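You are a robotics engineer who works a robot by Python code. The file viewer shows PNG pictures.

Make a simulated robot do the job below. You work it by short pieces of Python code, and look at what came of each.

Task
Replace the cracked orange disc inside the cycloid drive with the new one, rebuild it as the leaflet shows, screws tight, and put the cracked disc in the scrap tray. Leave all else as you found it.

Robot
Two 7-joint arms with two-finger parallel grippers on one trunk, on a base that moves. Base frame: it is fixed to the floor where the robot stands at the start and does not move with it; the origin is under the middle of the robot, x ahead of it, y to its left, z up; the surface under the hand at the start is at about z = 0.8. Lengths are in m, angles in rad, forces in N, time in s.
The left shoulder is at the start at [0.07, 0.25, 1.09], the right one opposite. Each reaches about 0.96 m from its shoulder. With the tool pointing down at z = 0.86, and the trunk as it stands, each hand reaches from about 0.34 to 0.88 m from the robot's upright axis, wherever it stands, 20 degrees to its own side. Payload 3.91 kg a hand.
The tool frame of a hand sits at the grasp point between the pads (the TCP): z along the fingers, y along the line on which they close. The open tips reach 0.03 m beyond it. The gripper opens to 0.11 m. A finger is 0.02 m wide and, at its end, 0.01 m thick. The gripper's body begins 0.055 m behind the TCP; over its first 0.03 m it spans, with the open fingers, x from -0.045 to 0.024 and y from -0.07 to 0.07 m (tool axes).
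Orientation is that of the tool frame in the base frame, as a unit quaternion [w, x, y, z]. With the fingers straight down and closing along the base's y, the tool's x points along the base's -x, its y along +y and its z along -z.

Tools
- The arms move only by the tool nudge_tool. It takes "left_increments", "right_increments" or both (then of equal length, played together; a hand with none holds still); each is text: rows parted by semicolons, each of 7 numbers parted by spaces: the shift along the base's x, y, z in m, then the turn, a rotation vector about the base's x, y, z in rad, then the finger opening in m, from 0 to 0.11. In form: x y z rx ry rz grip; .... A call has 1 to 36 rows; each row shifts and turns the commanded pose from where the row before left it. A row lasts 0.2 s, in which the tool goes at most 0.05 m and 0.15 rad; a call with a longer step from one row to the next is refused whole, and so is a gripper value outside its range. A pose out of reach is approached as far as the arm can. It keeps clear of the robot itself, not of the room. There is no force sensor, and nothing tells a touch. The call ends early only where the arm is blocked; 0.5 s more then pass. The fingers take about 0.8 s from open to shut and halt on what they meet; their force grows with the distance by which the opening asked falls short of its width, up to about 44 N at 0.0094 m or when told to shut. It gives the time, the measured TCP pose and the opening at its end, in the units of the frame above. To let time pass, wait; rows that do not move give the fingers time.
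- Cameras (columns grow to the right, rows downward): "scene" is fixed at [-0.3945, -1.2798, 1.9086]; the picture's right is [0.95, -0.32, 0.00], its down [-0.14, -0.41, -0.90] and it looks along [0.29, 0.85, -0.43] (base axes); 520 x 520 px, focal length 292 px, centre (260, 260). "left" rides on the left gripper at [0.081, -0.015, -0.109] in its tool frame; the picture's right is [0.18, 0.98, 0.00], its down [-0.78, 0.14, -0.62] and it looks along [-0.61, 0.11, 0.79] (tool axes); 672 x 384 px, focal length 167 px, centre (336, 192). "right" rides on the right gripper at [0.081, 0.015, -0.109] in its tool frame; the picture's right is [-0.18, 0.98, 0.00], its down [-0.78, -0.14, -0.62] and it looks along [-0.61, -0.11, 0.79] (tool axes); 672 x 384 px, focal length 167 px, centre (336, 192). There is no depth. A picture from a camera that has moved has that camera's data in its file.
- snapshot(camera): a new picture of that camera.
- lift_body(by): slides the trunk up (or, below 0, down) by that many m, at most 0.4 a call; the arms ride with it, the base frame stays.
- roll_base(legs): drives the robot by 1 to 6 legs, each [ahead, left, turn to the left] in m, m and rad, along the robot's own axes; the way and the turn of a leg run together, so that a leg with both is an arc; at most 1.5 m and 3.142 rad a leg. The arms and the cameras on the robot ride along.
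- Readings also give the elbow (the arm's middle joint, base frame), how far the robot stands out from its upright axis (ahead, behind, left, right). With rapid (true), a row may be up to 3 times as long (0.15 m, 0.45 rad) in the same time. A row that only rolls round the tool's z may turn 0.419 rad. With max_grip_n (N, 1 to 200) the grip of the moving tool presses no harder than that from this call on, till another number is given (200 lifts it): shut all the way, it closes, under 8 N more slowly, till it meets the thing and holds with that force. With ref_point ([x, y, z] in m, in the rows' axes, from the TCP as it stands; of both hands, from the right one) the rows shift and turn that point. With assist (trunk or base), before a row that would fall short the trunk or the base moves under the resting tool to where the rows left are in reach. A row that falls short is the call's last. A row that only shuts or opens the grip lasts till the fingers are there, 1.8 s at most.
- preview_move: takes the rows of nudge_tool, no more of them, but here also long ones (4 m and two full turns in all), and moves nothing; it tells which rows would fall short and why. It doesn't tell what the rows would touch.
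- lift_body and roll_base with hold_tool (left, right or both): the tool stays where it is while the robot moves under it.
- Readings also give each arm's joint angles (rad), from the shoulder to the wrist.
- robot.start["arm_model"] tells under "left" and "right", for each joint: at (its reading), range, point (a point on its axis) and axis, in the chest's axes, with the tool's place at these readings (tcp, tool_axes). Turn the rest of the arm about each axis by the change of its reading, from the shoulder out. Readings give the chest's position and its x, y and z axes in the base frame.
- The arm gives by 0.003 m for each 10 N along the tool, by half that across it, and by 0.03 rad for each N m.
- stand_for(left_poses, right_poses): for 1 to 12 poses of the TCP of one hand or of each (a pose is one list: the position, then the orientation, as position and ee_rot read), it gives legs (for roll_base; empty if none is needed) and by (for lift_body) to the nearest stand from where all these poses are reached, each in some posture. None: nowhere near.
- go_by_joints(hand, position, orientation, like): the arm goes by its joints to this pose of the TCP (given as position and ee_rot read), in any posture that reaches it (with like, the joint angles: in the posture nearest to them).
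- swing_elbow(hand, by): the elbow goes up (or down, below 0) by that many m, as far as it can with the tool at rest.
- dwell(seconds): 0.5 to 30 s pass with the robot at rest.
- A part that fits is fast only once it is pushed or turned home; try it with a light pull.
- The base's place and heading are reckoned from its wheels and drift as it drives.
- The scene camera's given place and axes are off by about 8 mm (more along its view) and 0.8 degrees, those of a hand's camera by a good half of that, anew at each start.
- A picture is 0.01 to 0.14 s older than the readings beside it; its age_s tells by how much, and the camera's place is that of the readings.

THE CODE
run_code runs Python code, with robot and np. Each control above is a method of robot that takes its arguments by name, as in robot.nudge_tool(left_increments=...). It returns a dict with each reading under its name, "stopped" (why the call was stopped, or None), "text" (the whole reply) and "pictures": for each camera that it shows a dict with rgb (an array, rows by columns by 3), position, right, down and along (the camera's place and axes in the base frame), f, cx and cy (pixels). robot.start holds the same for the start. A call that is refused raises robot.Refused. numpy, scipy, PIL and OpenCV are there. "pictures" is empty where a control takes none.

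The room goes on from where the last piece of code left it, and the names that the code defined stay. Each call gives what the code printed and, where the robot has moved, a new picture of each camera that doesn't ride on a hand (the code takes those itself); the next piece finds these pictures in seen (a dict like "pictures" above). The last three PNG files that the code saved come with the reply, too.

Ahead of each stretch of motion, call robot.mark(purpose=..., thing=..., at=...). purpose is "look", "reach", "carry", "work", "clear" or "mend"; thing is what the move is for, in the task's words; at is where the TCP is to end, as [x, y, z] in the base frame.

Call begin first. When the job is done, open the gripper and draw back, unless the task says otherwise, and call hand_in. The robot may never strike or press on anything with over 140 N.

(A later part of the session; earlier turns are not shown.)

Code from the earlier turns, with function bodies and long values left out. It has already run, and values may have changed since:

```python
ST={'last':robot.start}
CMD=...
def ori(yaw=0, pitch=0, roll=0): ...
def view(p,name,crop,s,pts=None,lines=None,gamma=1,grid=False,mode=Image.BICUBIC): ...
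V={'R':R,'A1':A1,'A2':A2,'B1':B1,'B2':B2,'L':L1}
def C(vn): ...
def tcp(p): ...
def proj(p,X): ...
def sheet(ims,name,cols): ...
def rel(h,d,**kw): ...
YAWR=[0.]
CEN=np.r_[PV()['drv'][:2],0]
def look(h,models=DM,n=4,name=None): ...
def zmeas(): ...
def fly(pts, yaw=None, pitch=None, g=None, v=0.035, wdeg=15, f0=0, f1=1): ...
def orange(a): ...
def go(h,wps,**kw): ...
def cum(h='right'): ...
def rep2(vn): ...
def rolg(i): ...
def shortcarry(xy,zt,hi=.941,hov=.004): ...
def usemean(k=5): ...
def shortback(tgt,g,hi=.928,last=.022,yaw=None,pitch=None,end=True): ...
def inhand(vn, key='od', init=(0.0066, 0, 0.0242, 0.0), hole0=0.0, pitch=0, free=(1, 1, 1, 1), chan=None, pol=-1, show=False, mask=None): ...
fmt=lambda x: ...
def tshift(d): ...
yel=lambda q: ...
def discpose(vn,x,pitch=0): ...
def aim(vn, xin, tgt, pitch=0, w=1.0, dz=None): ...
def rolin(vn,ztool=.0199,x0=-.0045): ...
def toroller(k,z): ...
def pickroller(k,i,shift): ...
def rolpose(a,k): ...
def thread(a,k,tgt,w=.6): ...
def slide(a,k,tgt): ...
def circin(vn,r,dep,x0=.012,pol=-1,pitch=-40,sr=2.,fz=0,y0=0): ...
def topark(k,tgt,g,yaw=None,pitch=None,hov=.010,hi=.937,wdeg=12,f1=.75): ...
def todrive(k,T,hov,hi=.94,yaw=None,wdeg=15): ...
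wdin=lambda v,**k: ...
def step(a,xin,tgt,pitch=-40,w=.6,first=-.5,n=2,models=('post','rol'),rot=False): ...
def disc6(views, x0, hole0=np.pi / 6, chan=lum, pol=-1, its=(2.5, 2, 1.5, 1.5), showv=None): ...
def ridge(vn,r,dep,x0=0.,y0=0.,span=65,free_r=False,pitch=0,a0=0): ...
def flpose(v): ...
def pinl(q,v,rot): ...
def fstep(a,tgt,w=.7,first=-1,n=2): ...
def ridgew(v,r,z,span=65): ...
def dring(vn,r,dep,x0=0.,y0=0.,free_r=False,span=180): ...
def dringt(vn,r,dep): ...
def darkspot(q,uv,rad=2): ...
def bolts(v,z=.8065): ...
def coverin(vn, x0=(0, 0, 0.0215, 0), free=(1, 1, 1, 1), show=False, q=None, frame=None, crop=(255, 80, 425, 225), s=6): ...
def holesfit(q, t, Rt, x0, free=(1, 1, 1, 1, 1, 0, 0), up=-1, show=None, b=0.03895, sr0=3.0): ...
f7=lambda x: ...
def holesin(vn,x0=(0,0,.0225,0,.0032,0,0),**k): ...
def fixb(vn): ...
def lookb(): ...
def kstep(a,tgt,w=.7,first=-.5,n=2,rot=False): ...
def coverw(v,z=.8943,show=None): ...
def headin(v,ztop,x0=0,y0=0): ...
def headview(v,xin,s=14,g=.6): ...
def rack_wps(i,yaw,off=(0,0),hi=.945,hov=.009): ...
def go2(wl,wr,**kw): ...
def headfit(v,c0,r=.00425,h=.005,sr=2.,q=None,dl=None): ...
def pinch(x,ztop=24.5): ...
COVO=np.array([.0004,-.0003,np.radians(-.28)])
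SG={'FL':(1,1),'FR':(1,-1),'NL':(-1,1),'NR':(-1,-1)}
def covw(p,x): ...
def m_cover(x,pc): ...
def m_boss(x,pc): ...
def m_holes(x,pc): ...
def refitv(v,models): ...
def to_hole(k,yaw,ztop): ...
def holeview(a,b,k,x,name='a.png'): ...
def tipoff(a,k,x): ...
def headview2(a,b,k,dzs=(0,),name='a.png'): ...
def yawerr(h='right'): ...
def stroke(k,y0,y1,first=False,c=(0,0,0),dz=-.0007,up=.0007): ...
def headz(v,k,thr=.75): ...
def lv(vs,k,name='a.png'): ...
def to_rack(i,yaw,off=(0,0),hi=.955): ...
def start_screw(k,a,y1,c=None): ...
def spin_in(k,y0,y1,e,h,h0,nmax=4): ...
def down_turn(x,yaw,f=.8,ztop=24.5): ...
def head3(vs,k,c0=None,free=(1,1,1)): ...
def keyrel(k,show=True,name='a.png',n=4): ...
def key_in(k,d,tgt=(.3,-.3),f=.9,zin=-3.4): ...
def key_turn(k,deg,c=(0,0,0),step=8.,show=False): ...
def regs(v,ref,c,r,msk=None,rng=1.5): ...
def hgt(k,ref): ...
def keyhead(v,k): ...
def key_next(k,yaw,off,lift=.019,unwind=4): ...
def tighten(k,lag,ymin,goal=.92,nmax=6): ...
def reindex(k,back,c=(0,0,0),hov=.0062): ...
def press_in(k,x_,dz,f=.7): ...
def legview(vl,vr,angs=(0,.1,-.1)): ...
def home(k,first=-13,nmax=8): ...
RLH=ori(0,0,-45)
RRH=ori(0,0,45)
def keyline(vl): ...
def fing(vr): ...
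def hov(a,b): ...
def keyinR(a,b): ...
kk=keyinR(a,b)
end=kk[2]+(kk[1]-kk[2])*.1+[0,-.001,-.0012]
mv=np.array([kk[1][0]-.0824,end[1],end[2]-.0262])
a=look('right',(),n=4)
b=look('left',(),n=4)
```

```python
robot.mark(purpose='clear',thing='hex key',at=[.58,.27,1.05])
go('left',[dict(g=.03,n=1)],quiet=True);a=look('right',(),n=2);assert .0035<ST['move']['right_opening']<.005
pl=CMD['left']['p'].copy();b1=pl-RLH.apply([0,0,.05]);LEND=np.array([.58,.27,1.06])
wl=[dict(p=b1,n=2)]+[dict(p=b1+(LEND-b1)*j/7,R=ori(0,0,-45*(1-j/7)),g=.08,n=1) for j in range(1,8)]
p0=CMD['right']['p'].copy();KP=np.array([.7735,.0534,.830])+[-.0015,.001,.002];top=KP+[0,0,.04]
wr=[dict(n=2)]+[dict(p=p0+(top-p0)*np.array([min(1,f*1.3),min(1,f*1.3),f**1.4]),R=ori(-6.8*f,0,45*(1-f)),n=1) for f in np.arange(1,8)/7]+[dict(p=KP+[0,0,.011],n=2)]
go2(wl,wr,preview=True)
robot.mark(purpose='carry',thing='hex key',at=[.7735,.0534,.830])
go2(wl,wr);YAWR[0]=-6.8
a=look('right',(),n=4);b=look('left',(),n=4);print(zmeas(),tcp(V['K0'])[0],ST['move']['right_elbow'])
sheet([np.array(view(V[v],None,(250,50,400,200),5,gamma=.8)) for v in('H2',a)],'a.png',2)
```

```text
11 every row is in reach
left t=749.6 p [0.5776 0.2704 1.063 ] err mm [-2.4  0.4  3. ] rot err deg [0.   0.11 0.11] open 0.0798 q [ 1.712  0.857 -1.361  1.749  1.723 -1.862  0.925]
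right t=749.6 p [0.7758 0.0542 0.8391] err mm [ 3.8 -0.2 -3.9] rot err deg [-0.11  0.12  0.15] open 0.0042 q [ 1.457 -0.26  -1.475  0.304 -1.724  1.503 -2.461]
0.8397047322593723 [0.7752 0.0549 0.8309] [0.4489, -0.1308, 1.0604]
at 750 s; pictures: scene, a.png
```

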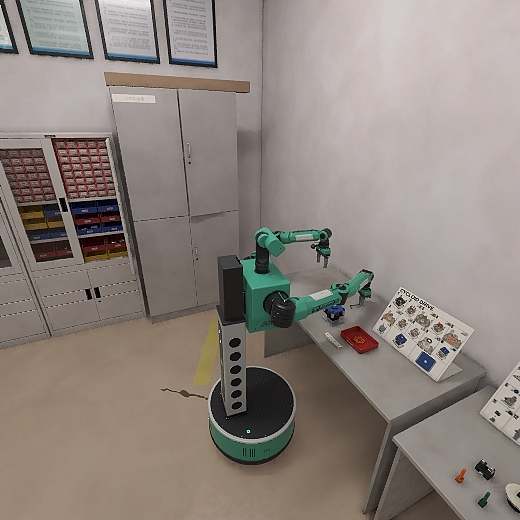

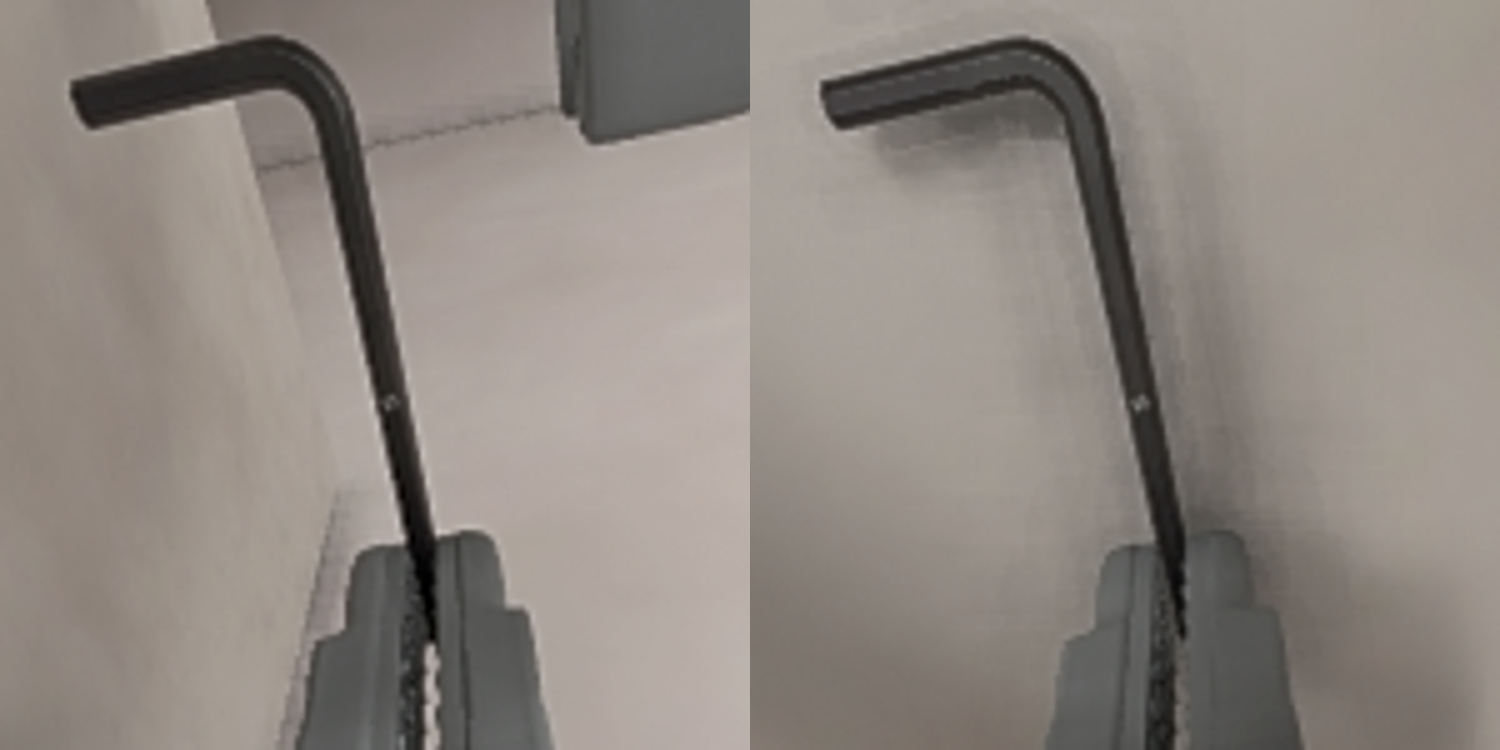

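```python
go('right',[rel('right',[-1,.3,-8.9],n=2),dict(n=1)]);print(zmeas())
robot.mark(purpose='clear',thing='hex key',at=[.56,-.27,1.06])
go('right',[dict(g=.022,n=1)]);a=look('right',(),n=4)
sheet([np.array(view(V[v],None,(250,50,400,200),5,gamma=.8)) for v in('K0',a)],'a.png',2);print(tcp(V[a])[0])
```

```text
right t=750.7 tcp [0.7756 0.0546 0.831 ] err [ 4.6 -0.1 -3.1] rot [-0.1   0.1   0.19] open 0.0042 q [ 1.44 -0.26 -1.48  0.31 -1.73  1.49 -2.46] elb z 1.0573
0.8305567418161701
right t=751.5 tcp [0.7741 0.056  0.8327] err [ 3.1  1.3 -1.4] rot [-0.27  0.26  0.12] open 0.0222 q [ 1.44 -0.26 -1.48  0.32 -1.73  1.49 -2.45] elb z 1.0568
[0.7741 0.056  0.8327]
at 751 s; pictures: scene, a.png
```

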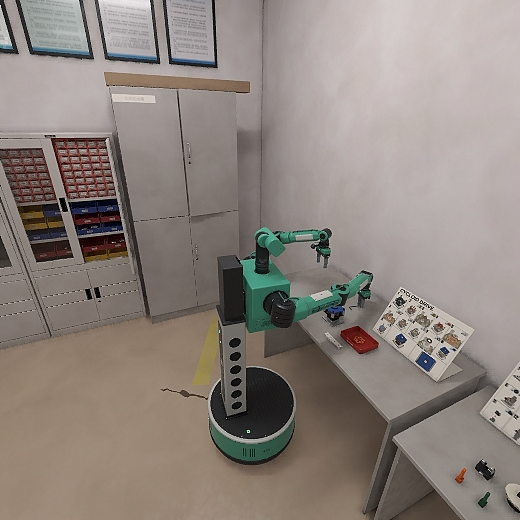

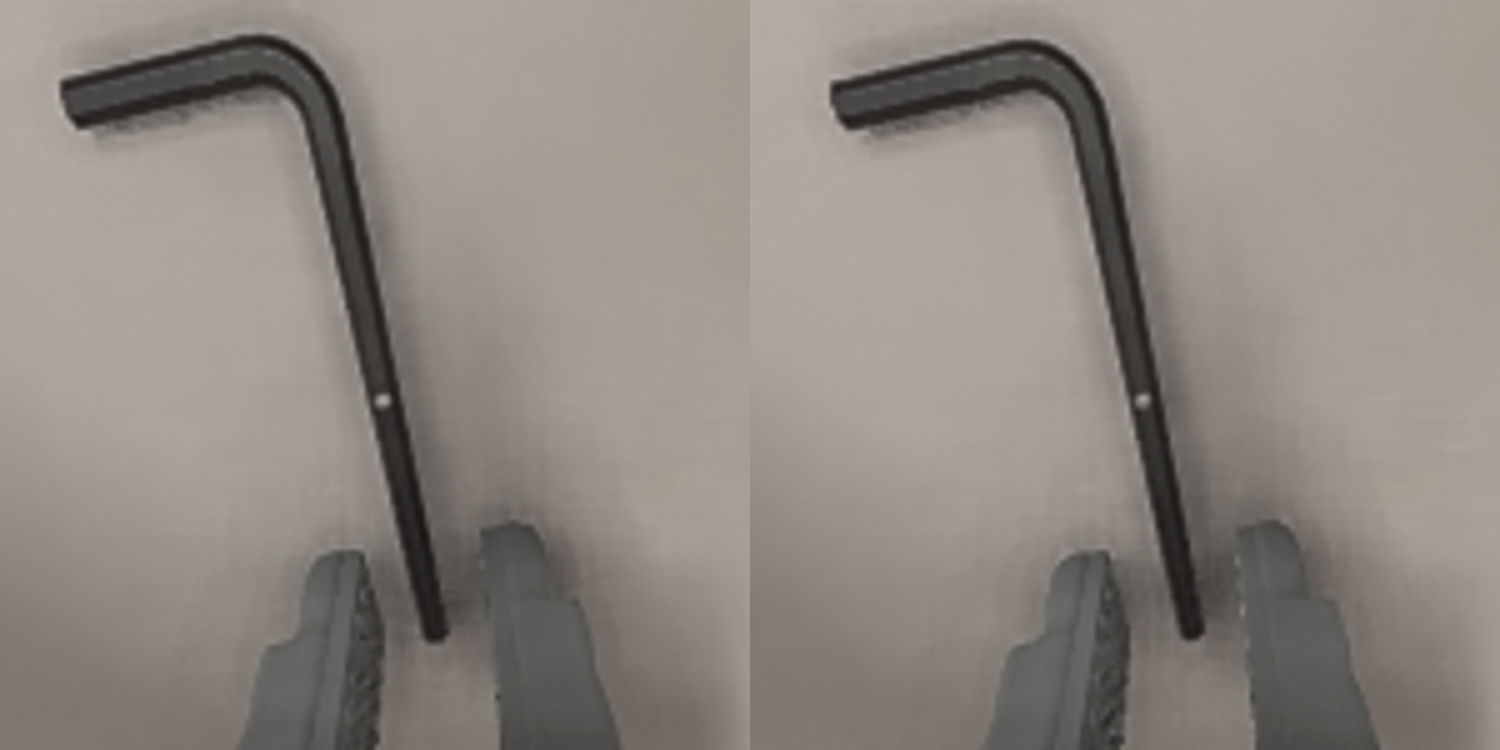

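```python
p0=CMD['right']['p'].copy();CMD['right']['p']=p0+[0,0,.03]
wp=[dict(p=p0+[0,0,.03],n=1)]+fly([[.75,.04,.93],[.68,-.04,1.0],[.59,-.17,1.015],[.52,-.27,1.0]],yaw=0,g=.08,v=.04)
CMD['right']['p']=p0;robot.mark(purpose='clear',thing='hex key',at=[.52,-.27,1.0]);go('right',wp)
COVO[:]=0
a=look('right',('cover','boss'),n=8);b=look('left',('cover','boss'),n=8)
sheet([np.clip(V[v]['rgb'],0,255).astype('uint8') for v in('W1',a,'F2',b)],'a.png',2)
ims=[]
for v in('r2',a):
    q=C(v);u=proj(q,np.r_[CEN[:2],.895]).astype(int);ims.append(np.array(view(q,None,(u[0]-125,u[1]-75,u[0]+95,u[1]+60),5,gamma=.7)))
sheet(ims,'b.png',1)
for k in SG: print(k,head3([a,b],k),headz(a,k),headz('r2',k))
```

```text
right t=754.6 tcp [ 0.521  -0.2718  0.9967] err [ 1.  -1.8 -3.3] rot [0.11 0.09 0.05] open 0.0797 q [ 1.62  0.97 -1.36  1.98 -1.44  1.78 -2.12] elb z 1.1087
FL [-0.09  0.3  -1.08  0.36] -0.41 -0.94
FR [ 0.06  0.55 -1.56  0.31] -0.28 -0.31
NL [-0.11  2.64 -2.69  0.61] -0.14 1.23
NR [-0.17  0.61 -1.48  0.56] -0.07 -0.08
at 755 s; pictures: scene, a.png, b.png
```

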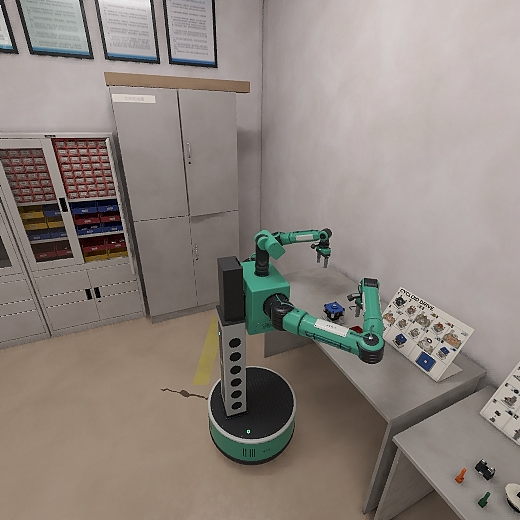

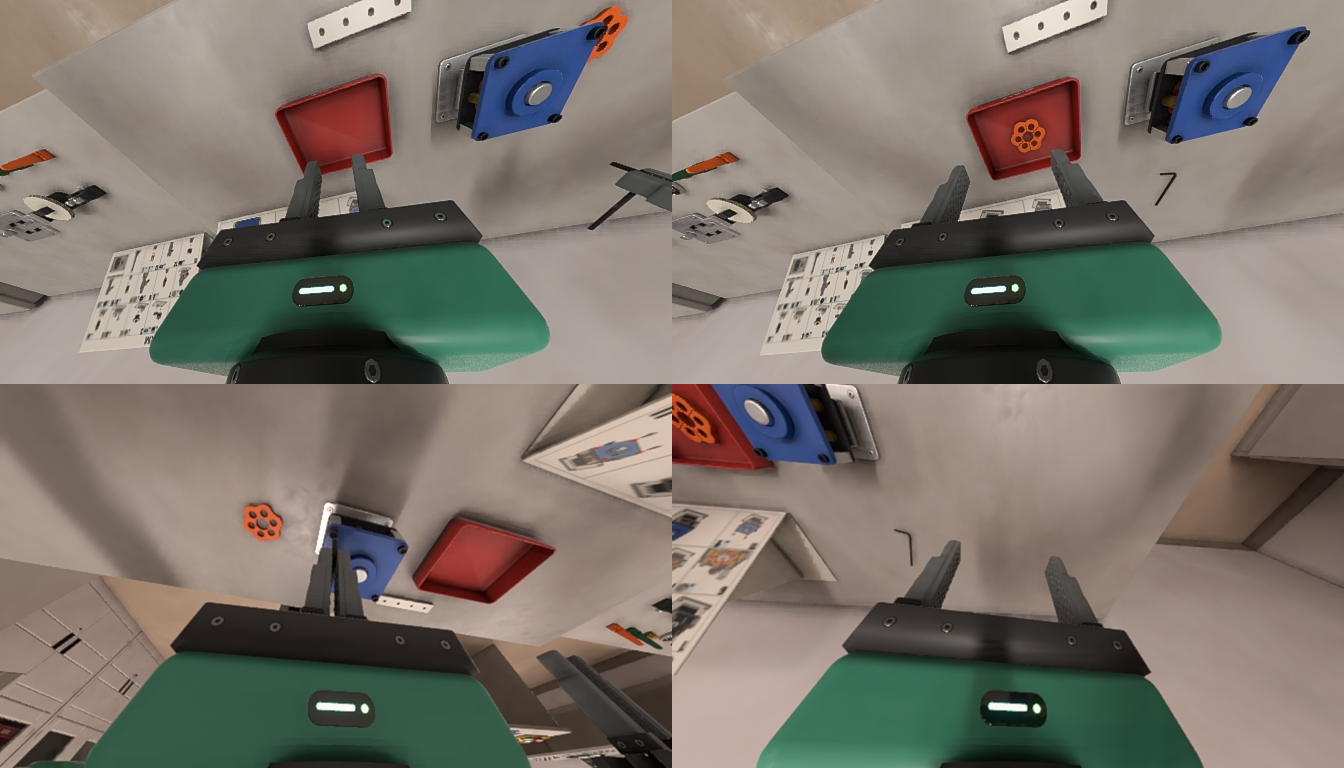

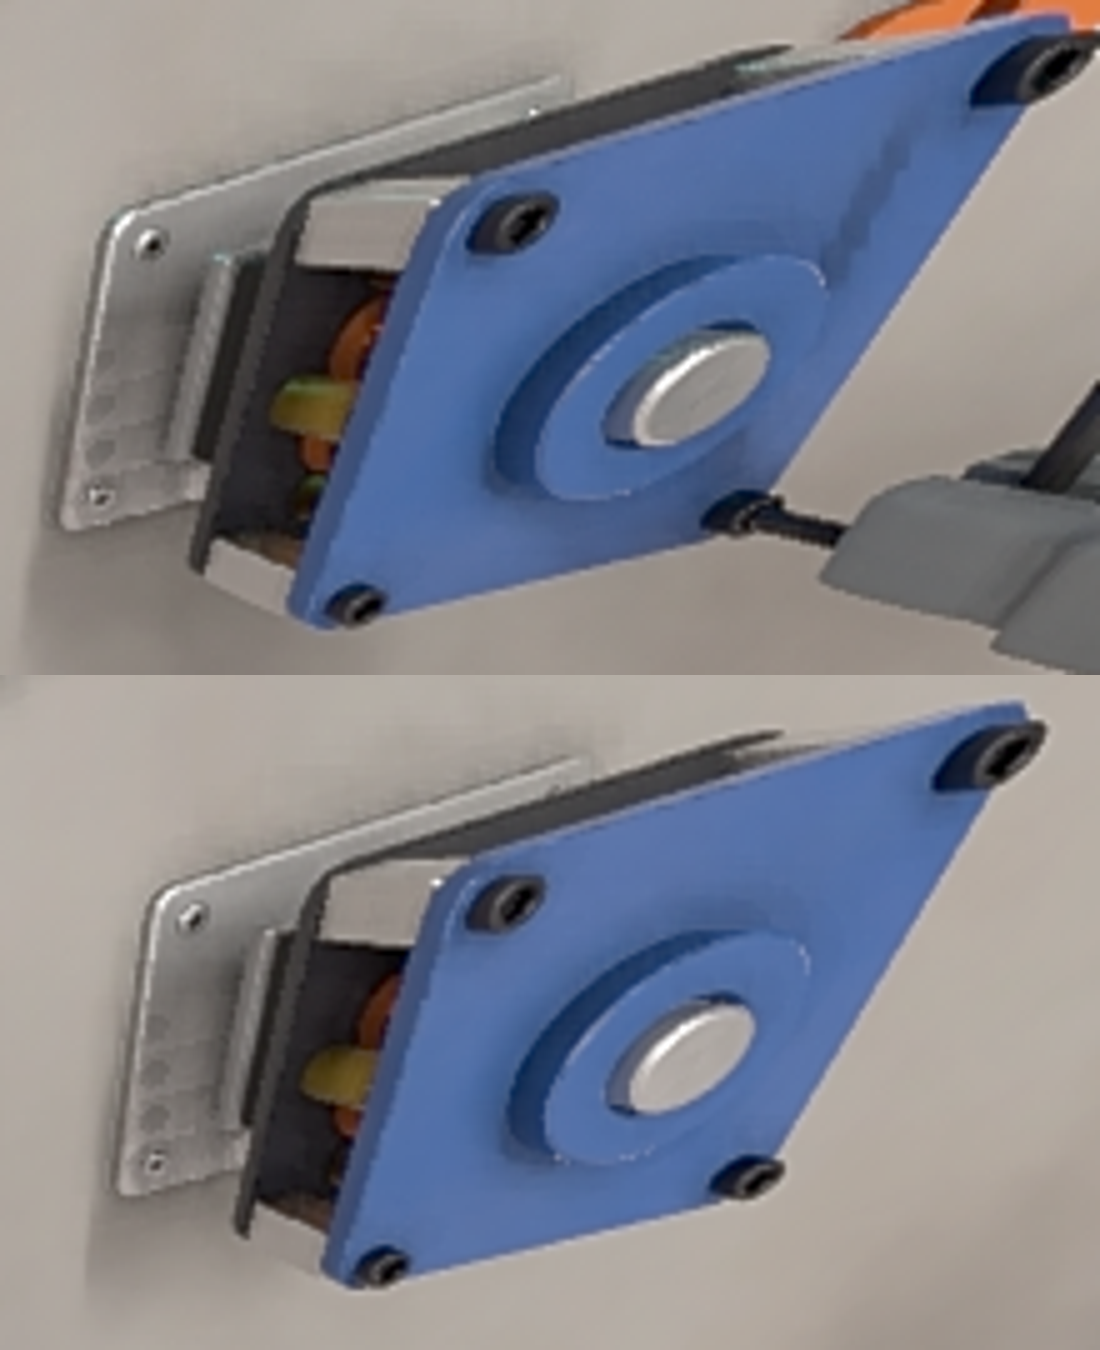

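Request:
hand_in()

```text
Handed in.
```

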